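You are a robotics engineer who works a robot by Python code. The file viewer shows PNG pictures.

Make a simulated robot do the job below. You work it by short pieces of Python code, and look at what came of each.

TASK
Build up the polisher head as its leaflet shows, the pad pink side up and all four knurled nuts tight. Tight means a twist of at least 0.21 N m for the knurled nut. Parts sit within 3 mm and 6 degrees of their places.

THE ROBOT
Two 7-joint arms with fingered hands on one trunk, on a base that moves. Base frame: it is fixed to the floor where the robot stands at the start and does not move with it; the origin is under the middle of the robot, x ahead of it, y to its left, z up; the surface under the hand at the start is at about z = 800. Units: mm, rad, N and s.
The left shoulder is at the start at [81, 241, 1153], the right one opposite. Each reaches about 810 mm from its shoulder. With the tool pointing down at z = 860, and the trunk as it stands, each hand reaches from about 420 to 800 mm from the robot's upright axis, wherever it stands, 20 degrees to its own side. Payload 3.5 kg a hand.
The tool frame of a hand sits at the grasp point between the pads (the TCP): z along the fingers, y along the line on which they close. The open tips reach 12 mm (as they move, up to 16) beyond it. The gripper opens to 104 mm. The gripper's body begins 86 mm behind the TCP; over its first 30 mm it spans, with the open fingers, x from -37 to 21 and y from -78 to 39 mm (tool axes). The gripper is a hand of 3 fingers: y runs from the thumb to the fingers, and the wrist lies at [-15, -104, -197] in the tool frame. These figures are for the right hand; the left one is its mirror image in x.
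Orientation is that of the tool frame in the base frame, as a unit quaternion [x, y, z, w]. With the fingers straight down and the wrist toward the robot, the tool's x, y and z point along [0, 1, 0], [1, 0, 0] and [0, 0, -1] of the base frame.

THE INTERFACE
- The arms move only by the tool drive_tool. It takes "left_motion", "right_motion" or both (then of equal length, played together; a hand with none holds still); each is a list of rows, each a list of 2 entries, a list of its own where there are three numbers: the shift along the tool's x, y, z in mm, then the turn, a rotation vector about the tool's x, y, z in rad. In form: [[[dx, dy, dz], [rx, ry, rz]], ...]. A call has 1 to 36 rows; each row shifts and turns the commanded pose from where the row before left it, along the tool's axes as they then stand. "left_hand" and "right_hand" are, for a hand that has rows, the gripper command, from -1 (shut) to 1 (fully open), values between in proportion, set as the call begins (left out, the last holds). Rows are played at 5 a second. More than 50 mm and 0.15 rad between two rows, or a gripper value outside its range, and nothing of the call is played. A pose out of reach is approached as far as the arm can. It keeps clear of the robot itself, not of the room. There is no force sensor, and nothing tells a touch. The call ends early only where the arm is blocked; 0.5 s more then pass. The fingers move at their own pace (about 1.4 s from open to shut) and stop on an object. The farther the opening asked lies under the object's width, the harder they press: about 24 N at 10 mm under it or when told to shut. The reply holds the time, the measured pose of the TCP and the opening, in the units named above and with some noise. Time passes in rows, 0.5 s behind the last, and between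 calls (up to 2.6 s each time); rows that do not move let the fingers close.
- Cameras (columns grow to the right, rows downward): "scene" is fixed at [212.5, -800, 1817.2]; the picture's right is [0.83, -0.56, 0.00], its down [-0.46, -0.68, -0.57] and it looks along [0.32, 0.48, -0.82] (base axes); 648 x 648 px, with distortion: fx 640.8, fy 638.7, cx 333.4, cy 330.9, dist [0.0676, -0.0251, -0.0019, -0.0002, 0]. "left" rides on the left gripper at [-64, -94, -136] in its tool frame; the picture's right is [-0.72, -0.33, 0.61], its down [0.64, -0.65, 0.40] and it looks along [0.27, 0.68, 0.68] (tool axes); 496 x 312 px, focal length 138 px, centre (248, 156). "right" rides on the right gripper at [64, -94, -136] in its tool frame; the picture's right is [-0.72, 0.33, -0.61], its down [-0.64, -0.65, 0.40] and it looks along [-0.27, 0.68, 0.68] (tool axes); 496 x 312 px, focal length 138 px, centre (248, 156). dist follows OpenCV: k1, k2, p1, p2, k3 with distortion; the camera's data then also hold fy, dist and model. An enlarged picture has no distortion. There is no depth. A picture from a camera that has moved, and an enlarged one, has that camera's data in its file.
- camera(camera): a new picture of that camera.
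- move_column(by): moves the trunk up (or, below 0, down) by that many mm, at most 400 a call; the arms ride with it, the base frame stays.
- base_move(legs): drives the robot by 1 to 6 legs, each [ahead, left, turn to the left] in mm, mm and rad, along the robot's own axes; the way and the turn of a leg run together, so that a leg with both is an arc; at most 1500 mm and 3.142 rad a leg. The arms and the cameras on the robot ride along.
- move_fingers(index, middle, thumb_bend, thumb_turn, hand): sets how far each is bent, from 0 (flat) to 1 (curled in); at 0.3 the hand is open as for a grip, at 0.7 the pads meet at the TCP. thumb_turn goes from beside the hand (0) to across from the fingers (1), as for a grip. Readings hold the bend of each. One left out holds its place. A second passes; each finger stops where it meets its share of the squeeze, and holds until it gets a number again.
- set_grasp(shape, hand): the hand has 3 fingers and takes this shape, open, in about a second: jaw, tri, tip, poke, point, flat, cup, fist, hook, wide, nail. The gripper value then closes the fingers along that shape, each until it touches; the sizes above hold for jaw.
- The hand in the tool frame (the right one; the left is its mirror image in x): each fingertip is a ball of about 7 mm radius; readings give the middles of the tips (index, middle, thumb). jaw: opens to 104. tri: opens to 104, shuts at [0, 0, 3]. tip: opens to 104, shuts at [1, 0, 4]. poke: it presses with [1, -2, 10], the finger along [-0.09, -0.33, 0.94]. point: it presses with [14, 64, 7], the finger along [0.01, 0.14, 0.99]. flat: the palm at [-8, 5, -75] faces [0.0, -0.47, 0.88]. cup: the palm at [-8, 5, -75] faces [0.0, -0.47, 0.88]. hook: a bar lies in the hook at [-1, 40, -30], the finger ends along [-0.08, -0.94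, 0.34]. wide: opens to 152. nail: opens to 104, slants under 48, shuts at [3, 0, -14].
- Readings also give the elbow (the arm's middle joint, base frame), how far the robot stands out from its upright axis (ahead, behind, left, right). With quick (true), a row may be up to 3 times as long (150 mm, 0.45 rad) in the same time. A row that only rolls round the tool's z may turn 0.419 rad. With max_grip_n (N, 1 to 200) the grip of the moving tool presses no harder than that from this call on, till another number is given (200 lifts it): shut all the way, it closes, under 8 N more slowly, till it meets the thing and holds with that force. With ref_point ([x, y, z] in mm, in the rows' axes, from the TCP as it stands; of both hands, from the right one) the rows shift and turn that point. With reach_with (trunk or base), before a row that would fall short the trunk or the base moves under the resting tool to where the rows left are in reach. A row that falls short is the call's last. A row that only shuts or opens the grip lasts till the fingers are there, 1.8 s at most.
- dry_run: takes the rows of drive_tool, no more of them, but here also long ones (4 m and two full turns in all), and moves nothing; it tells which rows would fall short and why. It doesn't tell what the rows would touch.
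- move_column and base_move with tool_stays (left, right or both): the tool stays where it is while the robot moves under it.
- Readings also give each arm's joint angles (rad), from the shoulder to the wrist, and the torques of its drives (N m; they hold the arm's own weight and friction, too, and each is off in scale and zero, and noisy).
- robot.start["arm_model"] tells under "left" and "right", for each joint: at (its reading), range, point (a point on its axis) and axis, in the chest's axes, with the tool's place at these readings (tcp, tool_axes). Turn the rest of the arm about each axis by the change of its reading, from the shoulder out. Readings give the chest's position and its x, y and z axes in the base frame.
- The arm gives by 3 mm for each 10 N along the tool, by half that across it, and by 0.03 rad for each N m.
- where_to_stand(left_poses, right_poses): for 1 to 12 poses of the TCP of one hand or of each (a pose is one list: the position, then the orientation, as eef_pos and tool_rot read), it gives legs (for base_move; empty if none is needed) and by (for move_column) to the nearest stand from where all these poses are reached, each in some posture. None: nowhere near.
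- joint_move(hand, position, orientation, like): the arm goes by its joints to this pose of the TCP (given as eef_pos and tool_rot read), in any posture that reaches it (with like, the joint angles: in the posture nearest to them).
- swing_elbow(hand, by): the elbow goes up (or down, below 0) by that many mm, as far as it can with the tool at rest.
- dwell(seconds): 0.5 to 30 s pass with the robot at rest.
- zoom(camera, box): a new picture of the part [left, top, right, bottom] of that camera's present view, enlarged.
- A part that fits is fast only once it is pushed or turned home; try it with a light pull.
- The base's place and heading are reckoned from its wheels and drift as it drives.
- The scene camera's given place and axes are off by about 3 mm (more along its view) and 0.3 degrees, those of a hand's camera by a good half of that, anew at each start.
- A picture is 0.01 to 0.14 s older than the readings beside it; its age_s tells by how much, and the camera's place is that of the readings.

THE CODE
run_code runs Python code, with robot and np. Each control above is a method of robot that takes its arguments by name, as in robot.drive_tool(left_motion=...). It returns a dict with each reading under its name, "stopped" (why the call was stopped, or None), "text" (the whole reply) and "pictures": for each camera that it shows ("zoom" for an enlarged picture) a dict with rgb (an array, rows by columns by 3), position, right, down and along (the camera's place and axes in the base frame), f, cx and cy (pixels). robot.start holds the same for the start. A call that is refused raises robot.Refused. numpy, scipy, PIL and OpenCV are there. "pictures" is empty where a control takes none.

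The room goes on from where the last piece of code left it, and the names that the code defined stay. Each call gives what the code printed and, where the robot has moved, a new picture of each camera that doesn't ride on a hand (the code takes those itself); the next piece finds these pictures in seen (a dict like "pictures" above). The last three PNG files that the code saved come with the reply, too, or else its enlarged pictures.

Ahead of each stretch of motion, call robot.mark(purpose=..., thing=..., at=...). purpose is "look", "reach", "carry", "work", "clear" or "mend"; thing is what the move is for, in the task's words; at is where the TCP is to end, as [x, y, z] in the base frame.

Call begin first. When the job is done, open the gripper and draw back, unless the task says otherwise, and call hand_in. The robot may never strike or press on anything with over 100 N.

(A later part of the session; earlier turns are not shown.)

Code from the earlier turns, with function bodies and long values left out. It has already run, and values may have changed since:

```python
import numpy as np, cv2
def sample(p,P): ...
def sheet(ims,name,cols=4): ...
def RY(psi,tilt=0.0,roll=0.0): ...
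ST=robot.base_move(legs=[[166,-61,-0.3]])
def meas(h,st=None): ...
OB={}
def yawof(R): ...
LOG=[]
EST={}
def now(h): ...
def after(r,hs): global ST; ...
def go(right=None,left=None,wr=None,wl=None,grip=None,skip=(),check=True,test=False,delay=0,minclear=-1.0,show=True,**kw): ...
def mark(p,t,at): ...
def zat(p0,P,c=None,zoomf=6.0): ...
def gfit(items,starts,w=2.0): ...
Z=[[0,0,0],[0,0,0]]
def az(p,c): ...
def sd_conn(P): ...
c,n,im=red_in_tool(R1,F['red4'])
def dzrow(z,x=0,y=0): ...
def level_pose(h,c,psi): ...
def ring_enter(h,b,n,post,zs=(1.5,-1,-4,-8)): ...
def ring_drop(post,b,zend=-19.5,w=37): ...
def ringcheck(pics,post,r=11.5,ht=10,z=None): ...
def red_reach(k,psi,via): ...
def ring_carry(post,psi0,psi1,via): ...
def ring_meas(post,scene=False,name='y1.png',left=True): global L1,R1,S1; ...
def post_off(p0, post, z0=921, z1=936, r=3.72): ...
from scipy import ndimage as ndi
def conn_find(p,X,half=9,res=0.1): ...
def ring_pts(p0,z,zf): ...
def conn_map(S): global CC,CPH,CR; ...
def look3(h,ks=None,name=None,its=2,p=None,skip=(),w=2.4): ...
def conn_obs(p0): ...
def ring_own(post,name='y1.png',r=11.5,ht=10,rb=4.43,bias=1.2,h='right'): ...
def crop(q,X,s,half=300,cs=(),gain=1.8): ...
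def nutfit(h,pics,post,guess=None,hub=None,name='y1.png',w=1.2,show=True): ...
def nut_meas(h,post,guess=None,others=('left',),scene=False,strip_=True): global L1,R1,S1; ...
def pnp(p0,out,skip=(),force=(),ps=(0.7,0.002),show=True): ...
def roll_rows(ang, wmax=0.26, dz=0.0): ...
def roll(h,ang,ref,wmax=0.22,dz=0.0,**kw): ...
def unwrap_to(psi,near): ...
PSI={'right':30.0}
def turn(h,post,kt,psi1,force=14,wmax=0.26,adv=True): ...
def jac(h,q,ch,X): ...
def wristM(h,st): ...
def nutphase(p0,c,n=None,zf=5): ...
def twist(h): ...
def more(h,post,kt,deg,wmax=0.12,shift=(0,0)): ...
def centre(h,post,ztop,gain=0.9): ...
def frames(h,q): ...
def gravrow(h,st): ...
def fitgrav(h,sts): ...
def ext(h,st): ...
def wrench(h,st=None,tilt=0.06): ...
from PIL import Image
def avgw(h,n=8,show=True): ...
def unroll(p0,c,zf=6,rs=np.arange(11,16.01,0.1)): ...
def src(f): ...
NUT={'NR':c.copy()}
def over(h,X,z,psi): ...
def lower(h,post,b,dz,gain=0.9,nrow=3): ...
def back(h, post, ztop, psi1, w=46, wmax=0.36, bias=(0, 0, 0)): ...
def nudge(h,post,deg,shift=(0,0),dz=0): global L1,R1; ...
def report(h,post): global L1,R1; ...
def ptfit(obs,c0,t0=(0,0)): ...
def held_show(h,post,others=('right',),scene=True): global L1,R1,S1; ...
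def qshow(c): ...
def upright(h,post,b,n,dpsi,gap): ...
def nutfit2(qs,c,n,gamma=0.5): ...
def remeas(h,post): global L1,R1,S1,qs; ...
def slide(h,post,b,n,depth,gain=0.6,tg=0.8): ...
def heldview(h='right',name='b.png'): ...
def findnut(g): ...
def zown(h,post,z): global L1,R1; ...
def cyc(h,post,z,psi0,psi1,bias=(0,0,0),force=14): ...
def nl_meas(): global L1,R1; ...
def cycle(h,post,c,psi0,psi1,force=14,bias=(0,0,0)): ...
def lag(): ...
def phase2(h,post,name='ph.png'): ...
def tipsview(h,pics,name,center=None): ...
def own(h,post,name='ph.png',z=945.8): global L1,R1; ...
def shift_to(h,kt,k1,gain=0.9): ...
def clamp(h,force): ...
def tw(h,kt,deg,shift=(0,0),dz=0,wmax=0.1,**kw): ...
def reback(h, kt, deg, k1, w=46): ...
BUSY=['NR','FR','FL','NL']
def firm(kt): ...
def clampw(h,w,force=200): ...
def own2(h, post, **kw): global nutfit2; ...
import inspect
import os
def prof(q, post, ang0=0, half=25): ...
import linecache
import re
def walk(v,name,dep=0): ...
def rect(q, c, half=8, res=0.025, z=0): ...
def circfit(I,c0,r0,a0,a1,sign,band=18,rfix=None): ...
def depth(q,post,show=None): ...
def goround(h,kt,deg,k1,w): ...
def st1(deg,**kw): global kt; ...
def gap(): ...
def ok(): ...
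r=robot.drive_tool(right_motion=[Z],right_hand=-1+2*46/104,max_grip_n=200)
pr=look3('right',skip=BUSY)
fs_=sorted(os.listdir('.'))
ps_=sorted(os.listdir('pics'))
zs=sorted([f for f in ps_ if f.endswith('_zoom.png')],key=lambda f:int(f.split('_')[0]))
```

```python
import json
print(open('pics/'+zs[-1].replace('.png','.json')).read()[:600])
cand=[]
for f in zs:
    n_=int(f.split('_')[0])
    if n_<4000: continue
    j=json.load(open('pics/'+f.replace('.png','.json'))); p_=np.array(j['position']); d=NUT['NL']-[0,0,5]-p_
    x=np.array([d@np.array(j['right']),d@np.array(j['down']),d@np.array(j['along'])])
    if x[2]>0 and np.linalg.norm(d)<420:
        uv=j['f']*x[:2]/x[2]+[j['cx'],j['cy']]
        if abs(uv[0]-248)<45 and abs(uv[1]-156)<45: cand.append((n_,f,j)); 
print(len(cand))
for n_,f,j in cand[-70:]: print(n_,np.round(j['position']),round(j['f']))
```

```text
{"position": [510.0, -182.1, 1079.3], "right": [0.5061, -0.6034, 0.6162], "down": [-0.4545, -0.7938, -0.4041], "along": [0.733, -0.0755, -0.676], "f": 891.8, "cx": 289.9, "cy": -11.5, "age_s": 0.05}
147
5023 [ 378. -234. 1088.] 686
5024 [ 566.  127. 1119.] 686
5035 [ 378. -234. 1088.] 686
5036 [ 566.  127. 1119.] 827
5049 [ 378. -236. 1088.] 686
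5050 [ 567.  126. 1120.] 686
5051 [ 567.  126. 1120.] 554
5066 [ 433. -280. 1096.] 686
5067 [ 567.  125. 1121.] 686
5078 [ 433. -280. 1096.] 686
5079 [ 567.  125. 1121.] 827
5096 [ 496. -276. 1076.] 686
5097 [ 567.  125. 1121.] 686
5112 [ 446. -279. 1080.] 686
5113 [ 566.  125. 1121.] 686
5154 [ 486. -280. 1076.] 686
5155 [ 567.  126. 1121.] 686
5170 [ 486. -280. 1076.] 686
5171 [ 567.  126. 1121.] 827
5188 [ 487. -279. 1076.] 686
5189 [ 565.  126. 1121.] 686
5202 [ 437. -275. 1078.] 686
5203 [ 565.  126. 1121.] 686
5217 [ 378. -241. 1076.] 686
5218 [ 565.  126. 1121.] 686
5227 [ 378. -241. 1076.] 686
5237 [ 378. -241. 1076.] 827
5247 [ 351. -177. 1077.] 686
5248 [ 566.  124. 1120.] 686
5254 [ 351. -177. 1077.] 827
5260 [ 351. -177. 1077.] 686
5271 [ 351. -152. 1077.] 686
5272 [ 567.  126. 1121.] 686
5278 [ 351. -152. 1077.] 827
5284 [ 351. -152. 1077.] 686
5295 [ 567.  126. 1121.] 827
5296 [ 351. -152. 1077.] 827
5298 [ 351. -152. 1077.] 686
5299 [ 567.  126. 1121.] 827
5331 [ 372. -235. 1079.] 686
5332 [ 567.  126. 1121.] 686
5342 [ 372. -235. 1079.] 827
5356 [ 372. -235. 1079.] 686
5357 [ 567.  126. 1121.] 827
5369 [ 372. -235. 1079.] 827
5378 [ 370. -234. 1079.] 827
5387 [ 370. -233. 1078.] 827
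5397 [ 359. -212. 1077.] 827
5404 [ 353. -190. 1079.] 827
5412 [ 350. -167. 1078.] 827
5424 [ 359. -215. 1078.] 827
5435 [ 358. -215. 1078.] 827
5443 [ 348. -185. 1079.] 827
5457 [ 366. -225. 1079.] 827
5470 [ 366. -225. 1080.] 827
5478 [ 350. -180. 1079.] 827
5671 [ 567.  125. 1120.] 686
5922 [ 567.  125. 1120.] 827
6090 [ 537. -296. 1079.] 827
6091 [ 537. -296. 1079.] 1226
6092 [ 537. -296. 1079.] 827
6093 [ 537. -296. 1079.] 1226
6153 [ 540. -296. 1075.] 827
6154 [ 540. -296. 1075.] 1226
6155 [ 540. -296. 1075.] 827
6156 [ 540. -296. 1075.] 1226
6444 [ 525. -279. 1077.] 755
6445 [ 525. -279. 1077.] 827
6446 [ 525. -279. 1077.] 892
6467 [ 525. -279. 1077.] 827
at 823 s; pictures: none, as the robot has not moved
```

```python
def loadq(n_):
    j=json.load(open('pics/%03d_zoom.json'%n_)); q={k:(np.array(v,float) if isinstance(v,list) else v) for k,v in j.items()}; q['rgb']=np.array(Image.open('pics/%03d_zoom.png'%n_).convert('RGB')); q['cam']='right'
    return q
def phase_q(q,post):
    c=NUT[post].copy(); n=np.array([0,0,1.]); g=dict(q); g.pop('_f',None); g['rgb']=np.clip(255*(q['rgb']/255.)**0.5,0,255).astype(np.uint8)
    items=[(g,4.28,0,None)]*3+[(g,14.2,0,None),(g,14.2,-11,(az(g,c),60))]
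    c1,n1,e=gfit(items,[(c+[dx,dy,0],(0,0)) for dx in (-4.5,-3,-1.5,0,1.5,3,4.5) for dy in (-4.5,-3,-1.5,0,1.5,3,4.5)],w=1.0); cc,n,e=nutfit2([q],c1,n)
    a=np.radians(np.arange(0,360,0.25)); rs=np.arange(12.5,16.01,0.1); C=lambda r_:cc+r_*np.c_[np.cos(a),np.sin(a),0*a]
    Uu=np.array([sample(g,C(r_)) for r_ in rs]); G=Uu.mean(2); inn=G[(rs>12.9)&(rs<13.5)].mean(0); mid=G[(rs>13.85)&(rs<14.45)].mean(0); out=G[(rs>14.9)&(rs<15.5)].mean(0)
    con=ndi.gaussian_filter1d(out-inn,30,mode='wrap'); s_=(mid-inn)/np.maximum(np.abs(con),10)*np.sign(con); s_=s_-ndi.gaussian_filter1d(s_,45,mode='wrap'); wt=np.clip((con-20)/40,0,1)*(ndi.maximum_filter1d(inn,30,mode='wrap')<np.percentile(inn,50)+45)
    z_=-(wt*np.clip(s_,-.6,.6)*np.exp(24j*a)).sum()/max(wt.sum(),1); ph=np.degrees(np.angle(z_))/24
    return round(float(ph),1),round(float(abs(z_)),2),cc.round(1),cv2.resize(np.clip(Uu*1.3,0,255).astype(np.uint8),None,fx=1.2,fy=2)
rows=[]
for n_ in (5237,5254,5278,5296,5342,5369,5378,5387,5397,5404,5412,5424,5435,5443,5457,5470,5478,6090,6153,6467):
    try:
        q=loadq(n_); ph,cf,cc,S=phase_q(q,'NL'); print(n_,ph,cf,cc); S=S.copy(); cv2.putText(S,'%d %.1f'%(n_,ph),(3,16),0,0.6,(255,0,0),2); rows.append(S)
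    except Exception as e: print(n_,'x',repr(e))
I=np.vstack(rows)
for k in range(24): cv2.line(I,(k*72,0),(k*72,I.shape[0]),(0,255,0),1)
Image.fromarray(I).save('a.png')
```

```text
5237 -1.2 0.19 [ 461.3 -167.2  946.9]
5254 -0.6 0.2 [ 461.5 -165.8  947.4]
5278 -0.7 0.18 [ 462.3 -166.2  947.5]
5296 -0.7 0.16 [ 463.3 -166.3  946.3]
5342 -1.0 0.18 [ 460.5 -168.6  948.1]
5369 -1.0 0.18 [ 460.3 -168.8  948.4]
5378 -0.9 0.16 [ 460.8 -167.9  948.8]
5387 -1.1 0.17 [ 461.7 -166.9  945.8]
5397 -2.4 0.21 [ 461.1 -167.1  946.3]
5404 0.7 0.2 [ 461.6 -166.8  948.2]
5412 -7.4 0.18 [ 460.7 -164.9  947.7]
5424 -6.5 0.17 [ 462.  -166.8  946.8]
5435 -6.4 0.17 [ 462.1 -166.7  946.6]
5443 7.0 0.15 [ 462.6 -165.5  946. ]
5457 6.5 0.17 [ 461.  -167.2  948.9]
5470 6.7 0.2 [ 461.5 -167.   948.5]
5478 4.0 0.18 [ 463.7 -165.9  946.3]
6090 -7.0 0.16 [ 463.8 -168.7  948.7]
6153 -2.3 0.17 [ 464.1 -169.   947.1]
6467 -0.9 0.17 [ 463.8 -168.8  947.4]
at 823 s; pictures: a.png
```

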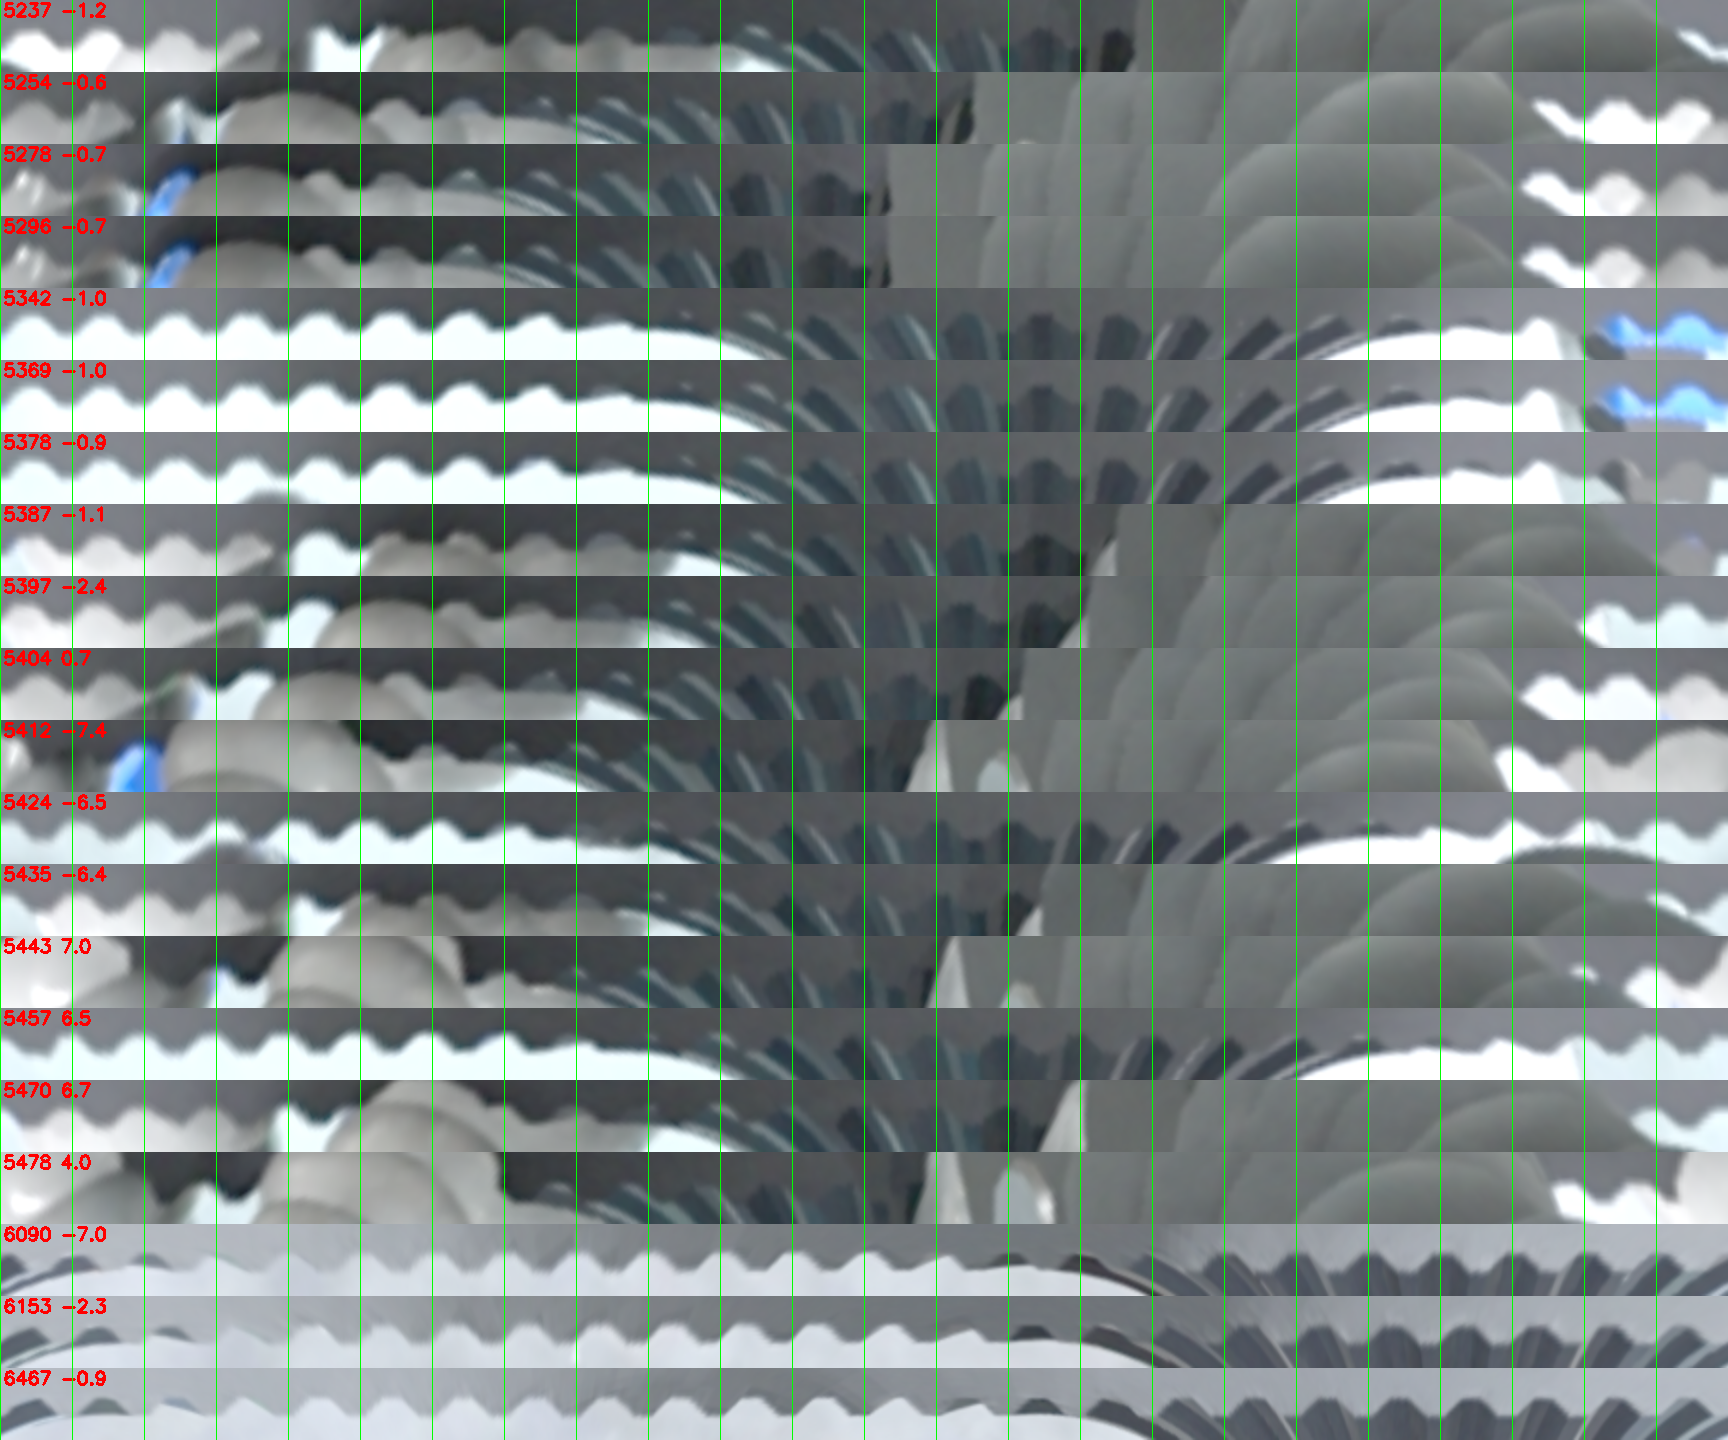

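```python
META={}
for f in zs:
    n_=int(f.split('_')[0])
    if n_>=3000: META[n_]=json.load(open('pics/'+f.replace('.png','.json')))
def views(post,dmax=330,mx=200,my=115):
    out=[]
    for n_,j in META.items():
        d=NUT[post]-[0,0,3]-np.array(j['position']); x=np.array([d@np.array(j['right']),d@np.array(j['down']),d@np.array(j['along'])])
        if x[2]>0 and np.linalg.norm(d)<dmax and j['f']>500:
            uv=j['f']*x[:2]/x[2]+[j['cx'],j['cy']]
            if abs(uv[0]-248)<mx and abs(uv[1]-156)<my: out.append((n_,int(np.linalg.norm(d))))
    return out
for post in ('NR','FR'): print(post,views(post,560))
print('NL',[v for v in views('NL',420) if v[0]>5470])
for i in range(150,230):
    s=''.join(linecache.cache['code%d'%i][2])
    if 'def nutphase' in s: j=s.index('def nutphase'); e=re.search(r'\n[^\s]',s[j:]); print(s[j:j+(e.start() if e else 2000)])
```

```text
NR [(3025, 177), (3026, 358), (3027, 177), (3028, 358), (3061, 177), (3062, 358), (3063, 358), (3064, 358), (3065, 177), (3066, 358), (3099, 359), (3107, 359), (3111, 179), (3112, 359), (3113, 359), (3114, 359), (3115, 179), (3116, 359), (3159, 359), (3163, 177), (3164, 359), (3165, 177), (3166, 359), (3173, 359), (3174, 177), (3211, 176), (3213, 359), (3239, 177), (3241, 359), (3259, 177), (3260, 177), (3281, 177), (3282, 177), (3303, 177), (3304, 177), (3749, 358), (3754, 358), (3779, 358), (3784, 358), (3809, 358), (3814, 358), (3845, 358), (3899, 359), (3904, 359), (3942, 359), (3947, 359), (3980, 359), (3985, 359), (4013, 359), (4018, 359), (4047, 359), (4052, 359), (4083, 359), (4088, 359), (4119, 359), (4124, 359), (4149, 359), (4154, 359), (4420, 355), (4423, 355), (4445, 355), (4448, 355), (4476, 354), (4479, 354), (4497, 353), (4500, 353), (4519, 355), (4522, 355), (4538, 353), (4541,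 353), (4557, 353), (4560, 353), (4777, 251), (4782, 251), (4801, 251), (4806, 251), (4824, 251), (4829, 251), (4846, 250), (4851, 250), (4873, 243), (4904, 258), (4909, 258), (4929, 261), (4934, 261), (4955, 260), (4960, 260), (4979, 260), (4984, 260), (5005, 259), (5010, 259), (5051, 503), (5673, 502), (5924, 502)]
FR [(3003, 287), (3010, 399), (3015, 399), (3018, 399), (3023, 399), (3033, 305), (3039, 305), (3046, 399), (3051, 399), (3054, 399), (3059, 399), (3096, 399), (3101, 399), (3104, 399), (3109, 399), (3148, 399), (3153, 399), (3156, 399), (3161, 399), (3346, 191), (3351, 191), (3357, 399), (3362, 399), (3364, 191), (3365, 399), (3366, 399), (3367, 399), (3374, 184), (3379, 184), (3385, 399), (3390, 399), (3392, 184), (3393, 399), (3394, 399), (3395, 399), (3402, 180), (3407, 180), (3413, 399), (3418, 399), (3420, 180), (3421, 399), (3422, 399), (3423, 399), (3446, 399), (3451, 399), (3453, 180), (3454, 399), (3462, 178), (3463, 178), (3467, 178), (3468, 178), (3490, 399), (3495, 399), (3497, 179), (3498, 399), (3505, 179), (3510, 179), (3533, 399), (3538, 399), (3540, 180), (3541, 399), (3549, 177), (3550, 177), (3554, 177), (3555, 177), (3577, 399), (3582, 399), (3584, 178), (3585, 399), (3592, 179), (3593, 179), (3597, 179), (3598, 179), (3620, 397), (3625, 397), (3627, 180), (3628, 397), (3636, 178), (3637, 178), (3641, 178), (3642, 178), (3648, 177), (3649, 177), (3653, 177), (3654, 177), (3678, 397), (3683, 397), (3685, 178), (3686, 397), (3687, 178), (3710, 178), (3712, 397), (3718, 397), (3723, 397), (3743, 178), (3744, 397), (3750, 397), (3755, 397), (3772, 177), (3773, 397), (3780, 397), (3785, 397), (3802, 178), (3803, 397), (3810, 397), (3815, 397), (3832, 178), (3833, 397), (3841, 397), (3846, 397), (3862, 179), (3863, 397), (3870, 397), (3875, 397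), (3892, 179), (3893, 397), (3900, 398), (3905, 398), (3922, 178), (3923, 398), (3943, 398), (3948, 398), (3950, 178), (3951, 398), (3981, 398), (3986, 398), (4007, 176), (4008, 398), (4014, 399), (4019, 399), (4040, 177), (4041, 399), (4048, 399), (4053, 399), (4076, 177), (4077, 399), (4084, 398), (4089, 398), (4112, 178), (4113, 398), (4120, 398), (4125, 398), (4142, 176), (4143, 398), (4150, 398), (4155, 398), (4172, 176), (4173, 398), (4419, 307), (4422, 307), (4444, 307), (4447, 307), (4475, 306), (4478, 306), (4496, 304), (4499, 304), (4518, 306), (4521, 306), (4537, 305), (4540, 305), (4556, 305), (4559, 305), (4583, 279), (4600, 279), (4664, 271), (4669, 271), (4682, 271), (4687, 271), (4693, 286), (4697, 286), (4710, 294), (4713, 294), (4724, 294), (4727, 294), (4753, 525), (4755, 525), (4785, 523), (4786, 523), (4794, 523), (4796, 523), (4817, 523), (4819, 523), (4840, 523), (4841, 523), (4862, 523), (4863, 523), (4887, 355), (4889, 355), (4892, 523), (4893, 523), (4914, 359), (4916, 359), (4919, 523), (4920, 523), (4939, 357), (4941, 357), (4944, 523), (4945, 523), (4964, 360), (4966, 360), (4969, 524), (4970, 524), (4989, 356), (4991, 356), (4994, 523), (4995, 523), (5014, 524), (5015, 525), (5033, 525), (5034, 525), (5040, 525), (5041, 525), (5057, 523), (5058, 523), (5076, 523), (5077, 523), (5083, 523), (5084, 523), (5101, 523), (5102, 523), (5141, 524), (5142, 524), (5168, 524), (5169, 524), (5175, 524), (5176, 524), (5193, 524), (5194, 524), (5207, 524), (5208, 524), (5240, 523), (5241, 523), (5264, 525), (5265, 525), (5287, 525), (5288, 525), (5320, 524), (5321, 524), (5353, 524), (5354, 524), (5625, 525), (5626, 525), (5669, 523), (5670, 523), (5672, 523), (5822, 256), (5825, 256), (5831, 267), (5834, 267), (5859, 287), (5863, 287), (5870, 295), (5875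, 295), (5891, 295), (5896, 295), (5904, 295), (5909, 295), (5915, 523), (5916, 523), (5919, 295), (5920, 523), (6198, 525), (6199, 525), (6279, 523), (6280, 523), (6516, 523), (6517, 523)]
NL [(5478, 178), (5625, 357), (5626, 357), (5669, 357), (5670, 357), (5671, 357), (5915, 357), (5916, 357), (5922, 357), (6090, 200), (6091, 200), (6092, 200), (6093, 200), (6153, 198), (6154, 198), (6155, 198), (6156, 198), (6198, 358), (6199, 358), (6279, 356), (6280, 356), (6444, 184), (6445, 184), (6446, 184), (6467, 184), (6516, 357), (6517, 357)]
(p0, c, n=None, zf=5)
at 823 s; pictures: none, as the robot has not moved
```

```python
def stripe(q,post,rng=4.5):
    c=NUT[post].copy(); n=np.array([0,0,1.]); g=dict(q); g.pop('_f',None); g['rgb']=np.clip(255*(q['rgb']/255.)**0.5,0,255).astype(np.uint8)
    d=c-q['position']; u=d/np.linalg.norm(d); v=np.cross(u,n); v/=np.linalg.norm(v); w=np.cross(v,u)
    a0=np.arctan2(-d[1],-d[0]); A=np.radians(np.arange(0,360,3.)); ring=np.c_[np.cos(a0+A),np.sin(a0+A),0*A]
    # silhouette of the dark head: far half of the top rim and both sides
    far=ring[(A>np.radians(90))&(A<np.radians(270))]; zs_=np.linspace(-1,-9,12)
    inn=np.vstack([13.0*far]+[np.c_[np.tile(13.6*s*v[:2],(12,1)),zs_] for s in (1,-1)]); out=np.vstack([15.6*far+0.4*w]+[np.c_[np.tile(15.2*s*v[:2],(12,1)),zs_] for s in (1,-1)])
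    best=None
    for st_,rg in ((0.5,rng),(0.1,0.6)):
        c0=c if best is None else best[1]; best=None
        for x in np.arange(-rg,rg+.01,st_):
            for y in np.arange(-rg,rg+.01,st_):
                cc=c0+x*v+y*w; sc=np.clip(sample(g,cc+out).mean(1)-sample(g,cc+inn).mean(1),-20,50).mean()
                if best is None or sc>best[0]: best=(sc,cc)
    cc=best[1]; a=a0+np.radians(np.arange(-60,60,0.25)); zs_=np.arange(3,-14,-0.25)
    Uu=np.array([sample(g,cc+np.c_[14.2*np.cos(a),14.2*np.sin(a),0*a+z_]) for z_ in zs_]); G=Uu.mean(2)[(zs_<-2)&(zs_>-8.5)].mean(0); G=G-ndi.gaussian_filter1d(G,40); win=np.hanning(len(a))
    z_=(G*win*np.exp(24j*a)).sum()/win.sum(); return round(float(np.degrees(np.angle(z_))/24),1),round(float(abs(z_)),1),round(float(best[0])),Uu
for post in ('NL','NR','FR'):
    vs=[v for v in views(post,560,190,105) if v[0]>4740 and np.linalg.norm(np.array(META[v[0]]['position'])-[567,126,1120])<8]
    out=[]; rows=[]
    for n_,dd in vs:
        try:
            ph,cf,sc,Uu=stripe(loadq(n_),post); out.append('%d:%.1f(%.1f,%d)'%(n_,ph,cf,sc)); S=np.clip(Uu*1.5,0,255).astype(np.uint8).copy(); cv2.putText(S,str(n_),(2,12),0,0.45,(255,255,0),1); rows.append(S)
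        except Exception as e: out.append('%d:x'%n_)
    print(post,' '.join(out)); 
    if rows: Image.fromarray(np.vstack(rows[-14:])).save(post+'.png')
```

```text
NL 4752:0.8(1.0,7) 4753:0.6(3.3,8) 4754:0.8(1.0,7) 4755:0.6(2.1,7) 4785:3.0(0.6,16) 4786:3.7(0.6,15) 4788:-2.3(0.9,17) 4789:1.0(0.6,17) 4790:0.4(0.6,17) 4793:-3.6(0.9,17) 4794:2.9(0.6,16) 4795:-3.0(0.5,17) 4796:3.4(0.9,15) 4809:-3.4(0.3,18) 4810:-0.1(0.9,18) 4811:0.8(0.6,17) 4816:-2.8(1.3,14) 4817:4.0(0.7,14) 4818:-2.0(1.0,15) 4819:4.6(0.3,12) 4832:-2.2(1.4,16) 4833:1.6(0.6,14) 4834:1.4(0.5,15) 4840:4.9(1.9,17) 4841:5.1(1.9,17) 4854:0.9(1.6,17) 4855:7.2(0.9,18) 4856:-7.0(1.4,18) 4862:0.9(1.3,29) 4863:0.9(1.3,29) 4876:2.1(1.7,30) 4877:1.2(1.1,29) 4878:1.0(1.4,29) 4892:3.6(1.1,34) 4893:3.7(1.1,34) 4895:2.4(1.1,35) 4919:5.7(3.5,44) 4920:5.7(3.5,44) 4922:5.3(2.3,44) 4944:6.6(1.2,41) 4945:6.6(1.2,41) 4947:4.6(2.7,42) 4969:3.2(2.6,45) 4970:3.1(2.4,44) 4972:4.0(2.0,45) 4994:6.0(1.5,38) 4995:5.5(1.6,38) 4997:-0.1(1.9,39) 5014:6.6(1.1,8) 5015:6.7(3.4,8) 5024:3.2(1.5,10) 5033:-5.2(0.4,14) 5034:-5.3(0.4,13) 5036:3.8(0.6,12) 5040:-4.4(0.6,17) 5041:-4.7(0.6,17) 5050:-3.0(1.3,18) 5051:-4.0(0.6,18) 5057:3.4(1.3,31) 5058:3.5(1.3,31) 5067:3.9(2.4,34) 5076:3.5(1.3,31) 5077:3.4(1.3,31) 5079:4.3(3.0,34) 5083:-0.7(0.9,46) 5084:-0.6(0.9,46) 5097:0.1(2.0,48) 5101:2.8(2.3,25) 5102:2.5(1.8,24) 5113:-0.4(3.0,29) 5141:-7.3(1.4,46) 5142:-7.3(1.4,46) 5155:-7.4(2.2,47) 5168:-7.3(1.4,46) 5169:-7.3(1.5,47) 5171:-6.6(2.8,48) 5175:4.7(3.8,39) 5176:6.0(5.5,38) 5189:7.1(6.6,39) 5193:-6.8(2.3,25) 5194:3.0(1.7,28) 5203:3.8(0.6,28) 5207:1.6(1.8,9) 5208:-7.0(4.1,14) 5218:-6.5(3.4,13) 5240:-5.3(2.4,22) 5241:-5.1(1.9,21) 5248:-6.1(2.6,22) 5264:-0.2(3.9,28) 5265:-0.2(3.5,27) 5272:0.2(3.4,29) 5287:-0.2(3.7,28) 5288:-0.3(3.8,28) 5295:-0.3(2.8,28) 5299:-0.6(2.9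,28) 5320:7.0(4.3,12) 5321:7.0(4.3,12) 5332:6.6(4.1,12) 5353:7.0(4.4,12) 5354:7.0(4.4,12) 5357:7.3(4.0,12) 5625:0.2(1.0,50) 5626:0.8(1.1,50) 5669:3.0(1.5,50) 5670:0.9(1.0,50) 5671:2.5(1.8,50) 5915:-5.0(0.8,50) 5916:-5.0(1.1,49) 5922:-4.1(2.6,50) 6198:-6.3(1.1,50) 6199:-6.0(1.2,50) 6279:-5.9(1.1,50) 6280:-6.0(1.1,50) 6516:-3.5(1.2,50) 6517:-3.9(1.2,50)
NR 5051:4.7(1.6,6) 5673:7.3(0.1,50) 5924:3.2(1.1,50)
FR 4753:-6.6(0.3,41) 4755:-6.3(0.5,42) 4785:-5.5(0.8,41) 4786:-5.2(0.6,40) 4794:-5.2(0.8,42) 4796:-5.2(0.6,41) 4817:-5.3(0.9,42) 4819:-5.2(0.9,41) 4840:-5.6(0.6,41) 4841:-5.9(0.5,41) 4862:-5.7(0.9,40) 4863:-5.8(0.9,41) 4892:-5.2(0.7,42) 4893:-5.3(0.7,41) 4919:-5.8(0.8,41) 4920:-5.7(0.8,41) 4944:-5.4(0.8,42) 4945:-5.5(0.7,42) 4969:-5.0(0.6,42) 4970:-5.2(0.6,41) 4994:-5.4(0.7,40) 4995:-4.8(0.5,42) 5014:-5.5(0.8,40) 5015:-5.2(0.5,40) 5033:-4.8(0.6,41) 5034:-4.9(0.7,40) 5040:-5.1(0.4,40) 5041:-5.7(0.4,41) 5057:-5.2(0.5,41) 5058:-5.3(0.5,41) 5076:-5.2(0.6,41) 5077:-5.0(0.6,41) 5083:-5.3(0.5,41) 5084:-5.6(0.5,41) 5101:-4.7(0.8,41) 5102:-4.8(0.8,41) 5141:-4.3(0.4,41) 5142:-4.0(0.5,41) 5168:-4.3(0.5,41) 5169:-4.7(0.5,42) 5175:-3.9(1.0,41) 5176:-3.5(1.1,42) 5193:-3.1(0.8,40) 5194:-3.2(1.0,40) 5207:-2.3(1.2,42) 5208:-2.4(1.0,42) 5240:-3.0(0.6,42) 5241:-2.5(0.8,41) 5264:-2.6(0.8,43) 5265:-2.8(0.8,41) 5287:-3.0(0.8,42) 5288:-3.0(0.7,43) 5320:-1.8(1.0,41) 5321:-1.8(1.0,41) 5353:-2.2(0.9,42) 5354:-2.0(1.0,41) 5625:-1.0(0.7,45) 5626:-0.8(1.3,44) 5669:-1.1(1.1,44) 5670:-0.7(1.4,43) 5672:-1.4(1.1,44) 5915:3.7(0.5,38) 5916:5.6(0.5,38) 5920:4.1(0.8,42) 6198:-6.1(0.7,42) 6199:-6.1(0.7,42) 6279:-5.3(1.0,41) 6280:-5.6(0.9,41) 6516:-4.1(0.9,44) 6517:-4.1(1.3,43)
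at 823 s; pictures: NL.png, NR.png, FR.png
```

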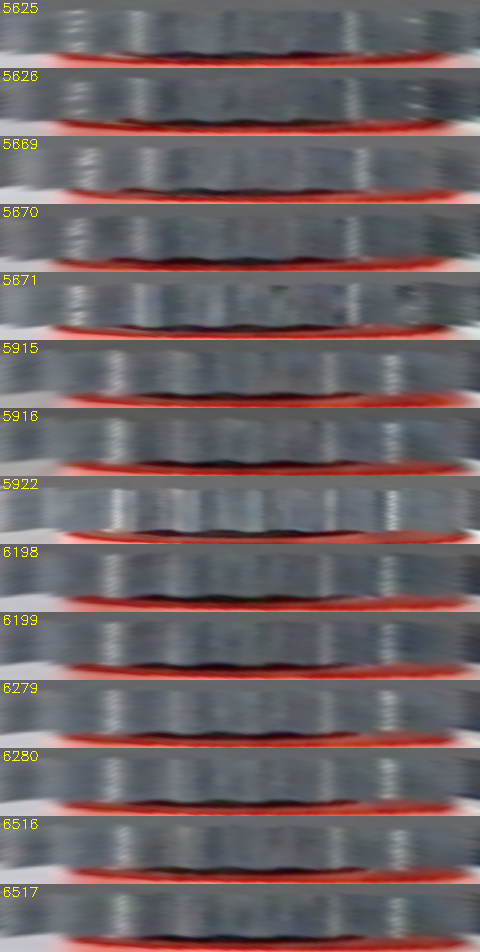

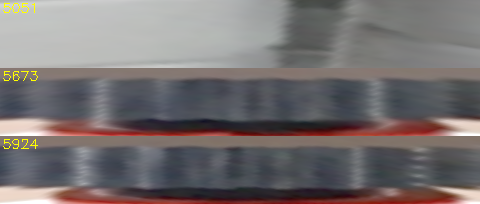

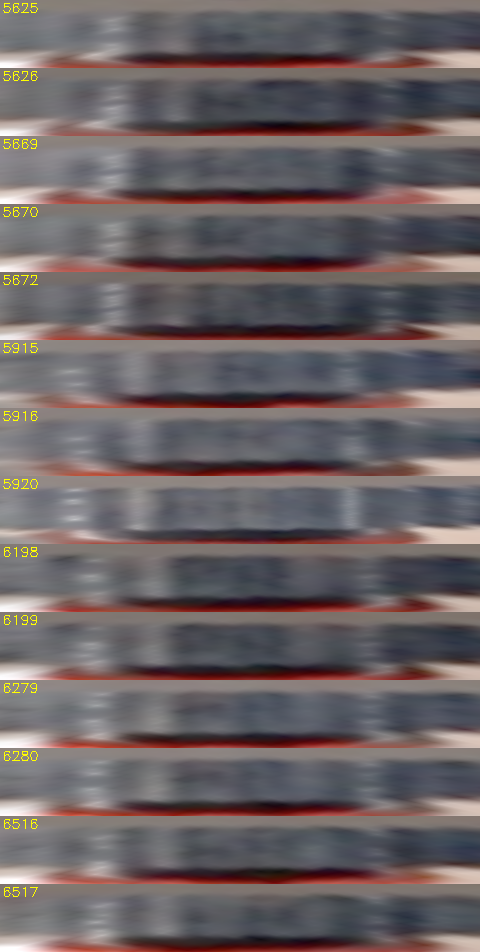

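```python
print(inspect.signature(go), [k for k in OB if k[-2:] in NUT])
KP=np.array([0.5,0.0,-4.2])
def route(post,psi):
    P,R=now('right'); R2=RY(psi); P2=NUT[post]-R2@KP
    return [(np.array([P[0],P[1],969.]),R,13,12),(np.array([P2[0],P2[1],969.]),R2,30,12),(P2,R2,10,0)]
wp=route('NL',75); print(wp[-1][0])
go(right=wp,wr=46,test=True)
```

```text
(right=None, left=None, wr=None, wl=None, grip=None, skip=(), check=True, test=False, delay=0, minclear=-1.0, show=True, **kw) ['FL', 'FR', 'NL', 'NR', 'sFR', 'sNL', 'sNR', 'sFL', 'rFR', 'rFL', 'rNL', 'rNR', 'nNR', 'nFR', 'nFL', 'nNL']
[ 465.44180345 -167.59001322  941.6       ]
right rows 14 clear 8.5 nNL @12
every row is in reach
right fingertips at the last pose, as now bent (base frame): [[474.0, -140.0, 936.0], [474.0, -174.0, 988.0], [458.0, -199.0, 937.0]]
at 823 s; pictures: scene
```

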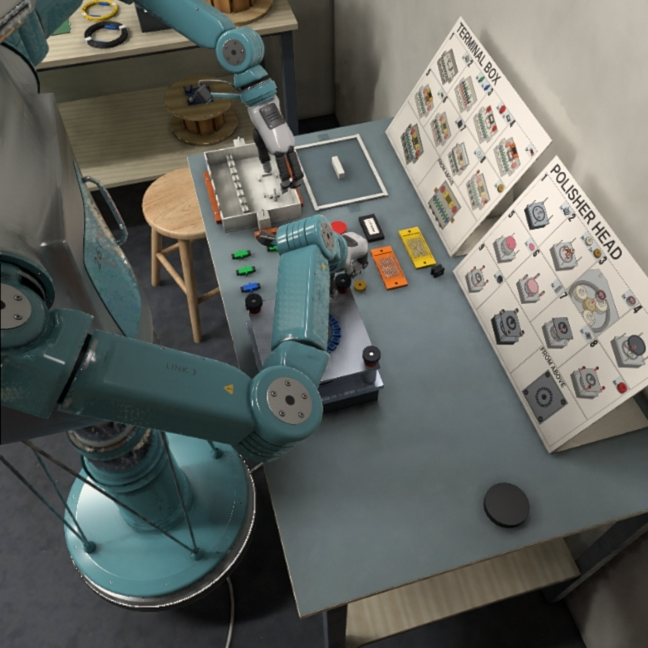

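```python
mark('reach','knurled nut',wp[-1][0])
go(right=wp,wr=46,minclear=2); PSI['right']=75; EST.clear()
kt=own2('right','NL',name='ph0.png'); print(ST['right_fingertips'])
def track(tag=''):
    pl=look3('left',skip=BUSY); o=[]
    for post in ('NL','NR','FR','FL'):
        q=zat(pl,NUT[post]-[0,0,3],zoomf=6); ph,cf,sc,Uu=stripe(q,post,rng=2.0); o.append('%s %.1f(%.1f,%d)'%(post,ph,cf,sc))
    print(tag,ST['clock'],' '.join(o))
track()
pr=look3('right',skip=BUSY)
for zf in (5,6): q=zat(pr,NUT['NL']-[0,0,2],zoomf=zf); print({k:float(v) for k,v in depth(q,'NL').items()})
```

```text
right rows 14 clear 8.5 nNL @12
right at [ 468.1 -167.8  938.6] err [ 2.7 -0.2 -3. ] [-0.21  0.14 -0.63] w 46.1 stopped None
right tcp [ 466.3 -168.3  939.2] read [ 468.1 -167.8  938.6] yaw 75.0
 t 826.2 cmd 75 yaw 74.95 read 74.37 kt [ 2.   0.6 -6.6] w [-0.18 -0.27 -0.14  0.13] phase -0.1 (0.19) radial [29.2 11.6 32. ] thumb [ -0.3 -31.3   2.8] width 46.1
[[0.2, 29.7, 5.1], [-8.8, -3.6, -48.5], [-0.3, -31.3, 2.8]]
left tcp [638.3  36.7 984.5] read [637.3  35.2 982.7] yaw -85.5
 826.2 NL 5.1(0.4,19) NR -7.2(1.1,6) FR -5.1(1.3,43) FL 5.2(1.1,50)
right tcp [ 466.3 -168.3  939.2] read [ 468.1 -167.8  938.6] yaw 75.0
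{'el': 49.4, 'rh': 4.38, 'rt': 2.92, 'dx': 0.03, 'd_free': 2.65, 'd_r3': 2.71}
{'el': 49.4, 'rh': 4.38, 'rt': 2.92, 'dx': -0.04, 'd_free': 2.7, 'd_r3': 2.76}
at 826 s; pictures: scene, ph0.png
```

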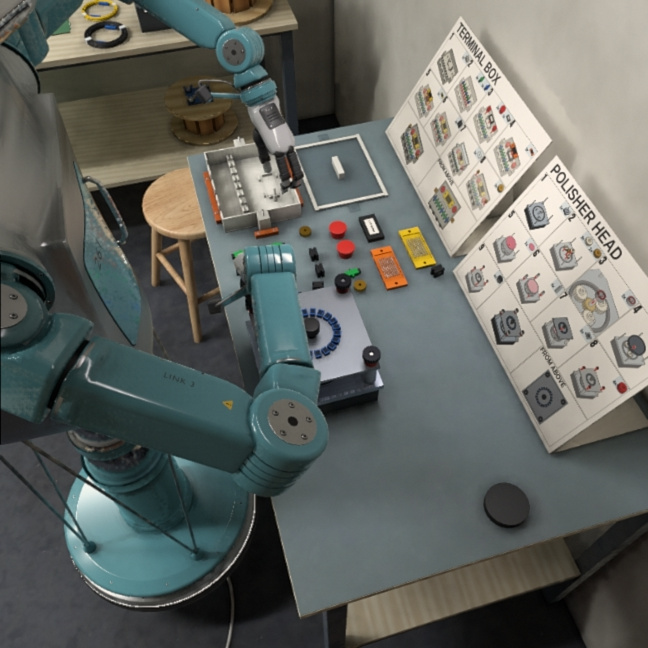

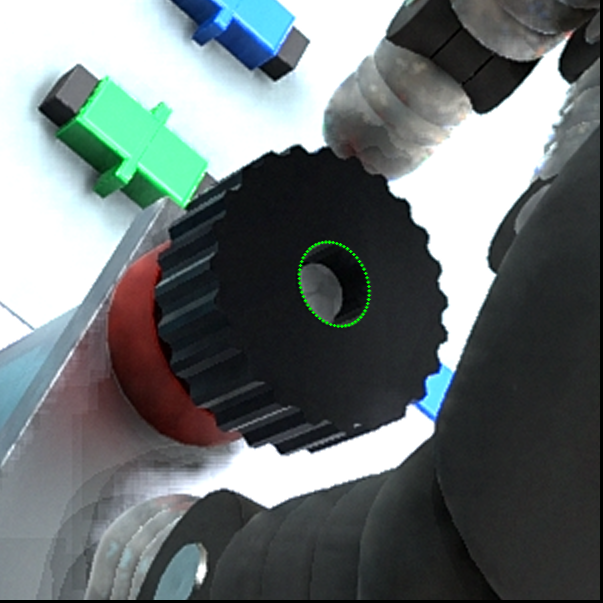

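```python
def letgo(w=40):
    mark('clear','knurled nut',now('right')[0]); r=robot.drive_tool(right_motion=[Z],right_hand=-1+2*w/104,max_grip_n=200); after(r,0); EST.pop('right',None)
def line(): t=ST['right_fingertips']; print('   t',ST['clock'],'gap',gap(),'w',ST['right_gripper_width'],t[0],t[2],'F',wrench('right')[0][[0,1,2,5]].round(2),'yaw %.2f'%yawof(meas('right')[1]))
def pinch(post,trim=True):
    global kt
    d=0.9*(kt-KP); mark('work','knurled nut',now('right')[0]+now('right')[1]@d)
    r=robot.drive_tool(right_motion=[dzrow(d[2],d[0],d[1]),Z,Z],right_hand=-1+2*18/104,max_grip_n=200); after(r,0); EST.pop('right',None); line()
    if ok():
        r=robot.drive_tool(right_motion=[Z],right_hand=-1+2*12/104); after(r,0); line()
    good=ok()
    if not good: letgo(); print('SLID: opened')
    kt=own2('right',post,name='ph0.png'); return good
def turn6(post,deg=6):
    global kt
    sh=float(np.clip(-0.15*wrench('right')[0][0],-0.7,0.7)); tw('right',kt,deg,shift=(sh,0),wmax=0.06); line(); good=ok()
    if not good: letgo(); print('SLID: opened')
    kt=own2('right',post,name='ph0.png'); return good
m0=avgw('right',3)
good=pinch('NL')
```

```text
mean [14.8  -0.06  7.62  1.02  0.27  0.76  0.12] sd [0.16 0.21 0.03 0.07 0.01 0.03 0.01]
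T each [0.01, 0.02, 0.02]
w [ 0.02 -0.51 -0.58 -0.    0.    0.02] e [-0.05  0.23  0.21 -0.02  0.03 -0.    0.01]
   t 828.8 gap 17.4 w 22.3 [0.7, 13.3, 3.5] [1.2, -19.1, 2.0] F [ 0.59 -1.64  9.89 -0.08] yaw 74.37
SLID: opened
right tcp [ 464.4 -167.4  941. ] read [ 464.9 -166.5  941.2] yaw 74.9
 t 829.9 cmd 75 yaw 74.90 read 74.37 kt [ 0.1  0.4 -4.8] w [-0.14  0.16  0.26  0.05] phase -0.3 (0.17) radial [26.6 10.3 29.1] thumb [  0.7 -28.7   3. ] width 40.0
at 830 s; pictures: scene, ph0.png
```

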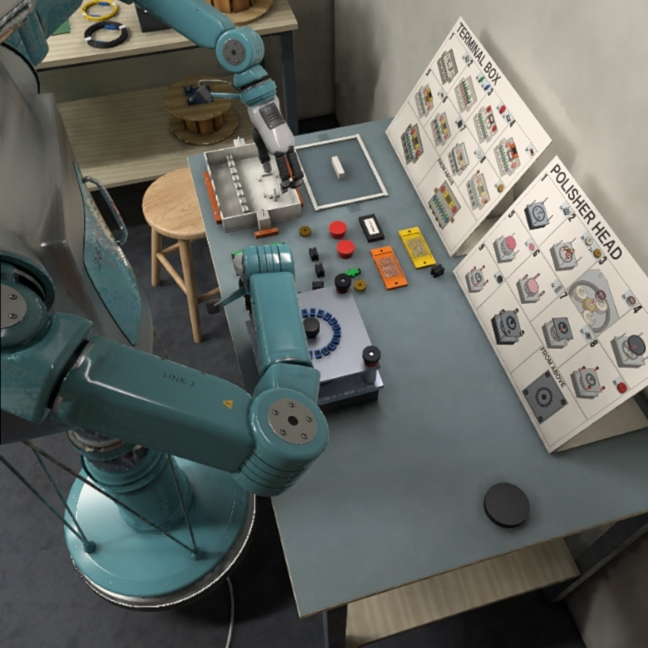

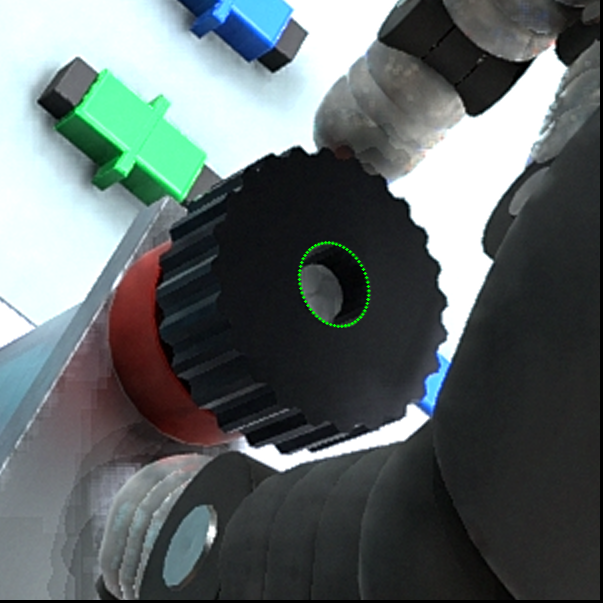

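```python
reback('right',kt,-5,KP,w=36); kt=own2('right','NL',name='ph1.png')
good=pinch('NL')
```

```text
right tcp [ 464.5 -167.7  941.4] read [ 464.9 -167.1  941.6] yaw 70.2
 t 831.6 cmd 70 yaw 70.23 read 69.72 kt [ 0.2  0.7 -4.4] w [ 0.09 -0.38 -0.25 -0.04] phase 0.2 (0.14) radial [24.6 10.4 26. ] thumb [  0.  -25.3   2.5] width 36.5
   t 833.4 gap 13.6 w 18.5 [1.2, 12.5, 4.2] [-0.7, -16.1, 2.6] F [-0.92 -1.72  3.15  0.04] yaw 69.85
SLID: opened
right tcp [ 464.9 -167.1  941.9] read [ 466.4 -167.3  942. ] yaw 70.3
 t 834.8 cmd 70 yaw 70.30 read 69.83 kt [ 0.4 -0.1 -3.9] w [ 0.12 -0.36 -0.65 -0.02] phase -0.7 (0.18) radial [27.3 10.1 28.3] thumb [  0.1 -28.4   3.2] width 40.2
at 835 s; pictures: scene, ph1.png, ph0.png
```

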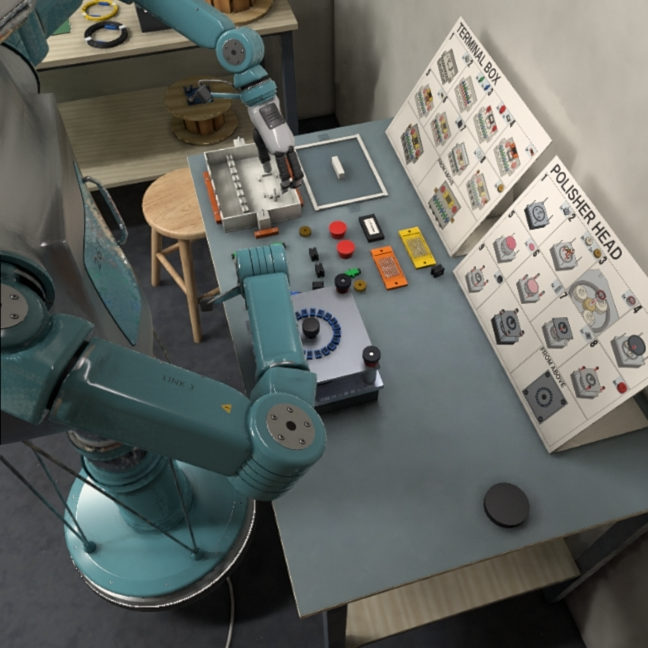

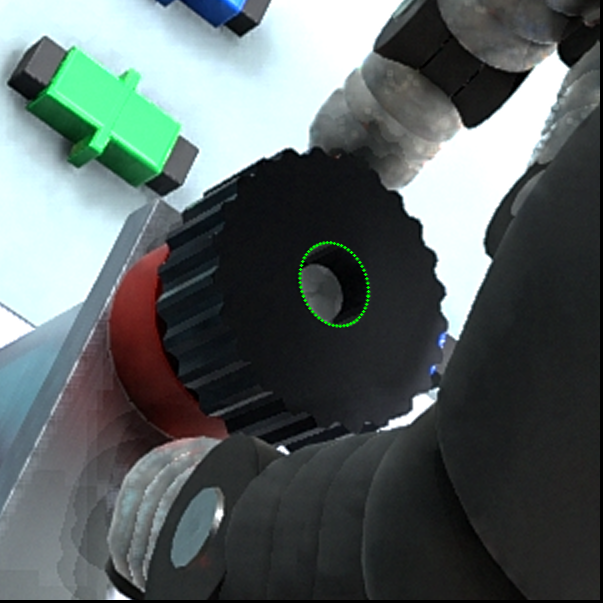

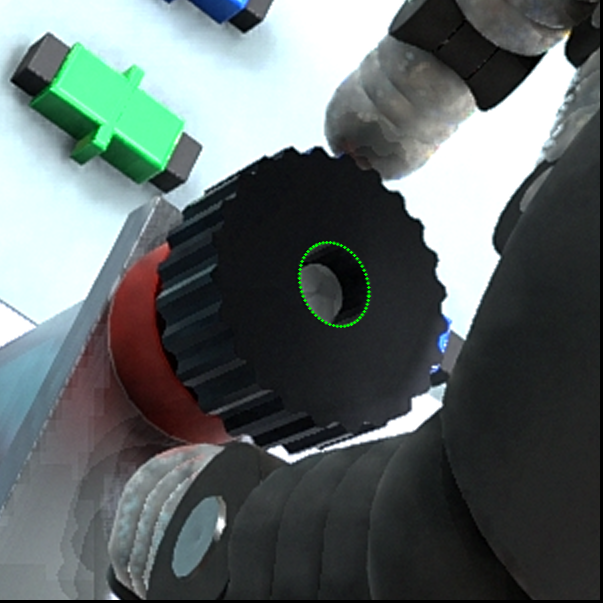

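```python
def okf(): return gap()>18.5 and wrench('right')[0][2]<3.0
def pinch(post):
    global kt
    d=0.9*(kt-KP); mark('work','knurled nut',now('right')[0]+now('right')[1]@d)
    if np.linalg.norm(d)>1.0: r=robot.drive_tool(right_motion=[dzrow(d[2],d[0],d[1])]); after(r,0)
    r=robot.drive_tool(right_motion=[Z],right_hand=-1,max_grip_n=4); after(r,0); EST.pop('right',None); line()
    for f_ in (9,15,200):
        if not okf(): break
        r=robot.drive_tool(right_motion=[Z],right_hand=-1+2*12/104,max_grip_n=f_); after(r,0); line()
    good=okf()
    if not good: letgo(36); print('SLID: opened')
    kt=own2('right',post,name='ph0.png'); return good
reback('right',kt,14.5,KP,w=33); kt=own2('right','NL',name='ph1.png')
good=pinch('NL')
```

```text
right tcp [ 465.6 -166.8  942.5] read [ 466.5 -166.5  942. ] yaw 84.6
 t 836.7 cmd 84.5 yaw 84.60 read 84.04 kt [ 1.1 -0.3 -3.3] w [ 0.23 -0.74 -0.37 -0.05] phase -0.8 (0.19) radial [24.4 10.8 23.7] thumb [  0.4 -24.    2. ] width 31.9
   t 838.3 gap 22.4 w 22.6 [0.5, 17.8, 3.8] [-0.3, -19.6, 3.1] F [ 0.33 -1.82 -1.5  -0.02] yaw 83.93
   t 839.0 gap 21.1 w 20.8 [-0.7, 16.7, 3.8] [-0.3, -19.4, 3.2] F [-0.15  0.21  0.74 -0.01] yaw 83.93
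   t 839.7 gap 15.2 w 20.4 [0.6, 14.7, 3.2] [0.6, -15.5, 2.5] F [ 1.09 -1.6   2.18 -0.01] yaw 83.93
SLID: opened
right tcp [ 464.3 -167.9  941.6] read [ 463.8 -168.8  943.1] yaw 84.6
 t 841.1 cmd 84.5 yaw 84.58 read 83.93 kt [ 0.1  0.9 -4.2] w [ 0.15  0.35 -0.41 -0.02] phase 6.6 (0.16) radial [24.1 10.2 27.1] thumb [  1.1 -26.2   2.6] width 37.9
at 841 s; pictures: scene, ph1.png, ph0.png
```

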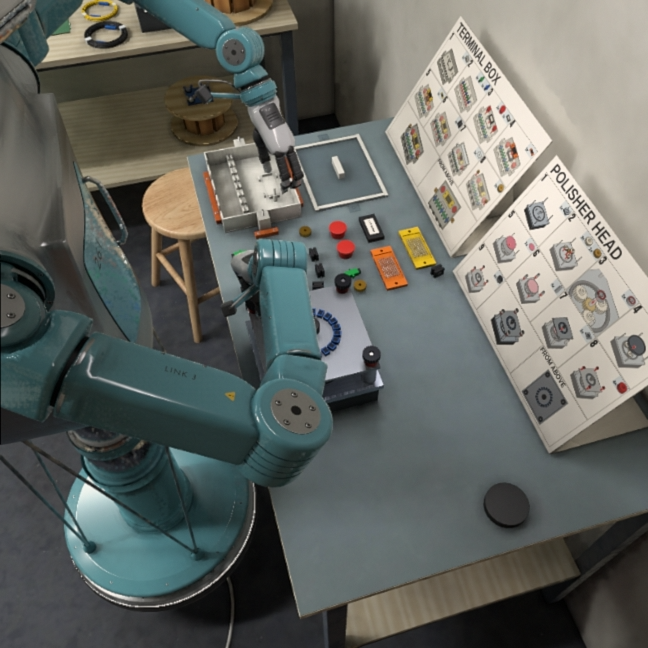

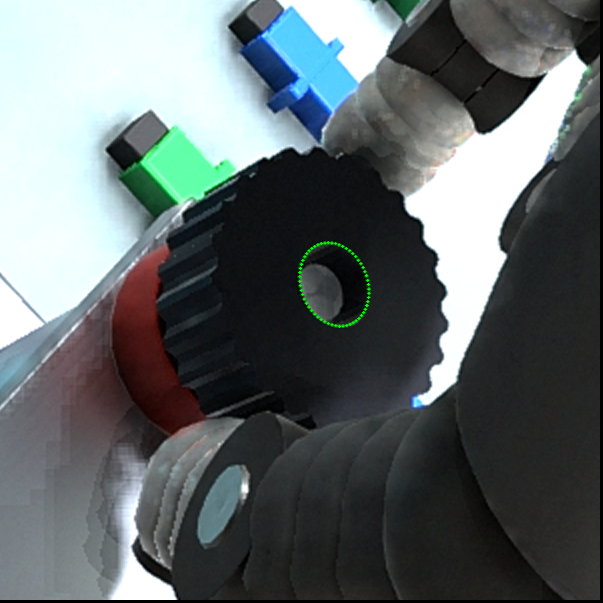

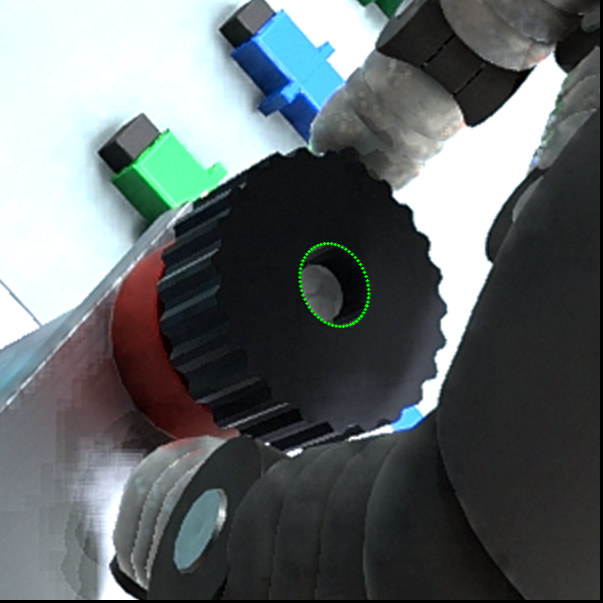

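```python
vs=[v[0] for v in views('FL',200,60,60) if 6040<v[0]<6160]; print(vs,[META[v].get('age_s') for v in vs])
ims=[]
for n_ in vs[:12]:
    q=loadq(n_); I=crop(q,NUT['FL']-[0,0,4],2.0*827/q['f'],half=220); I=np.array(I).copy(); cv2.putText(I,str(n_),(5,20),0,0.7,(255,0,0),2); ims.append(I)
sheet(ims,'a.png',4)
```

```text
[6050, 6068, 6086, 6087, 6088, 6089, 6110, 6130, 6149, 6150, 6151, 6152] [0.056, 0.04, 0.033, 0.03, 0.037, 0.044, 0.035, 0.035, 0.035, 0.035, 0.035, 0.035]
at 841 s; pictures: a.png
```

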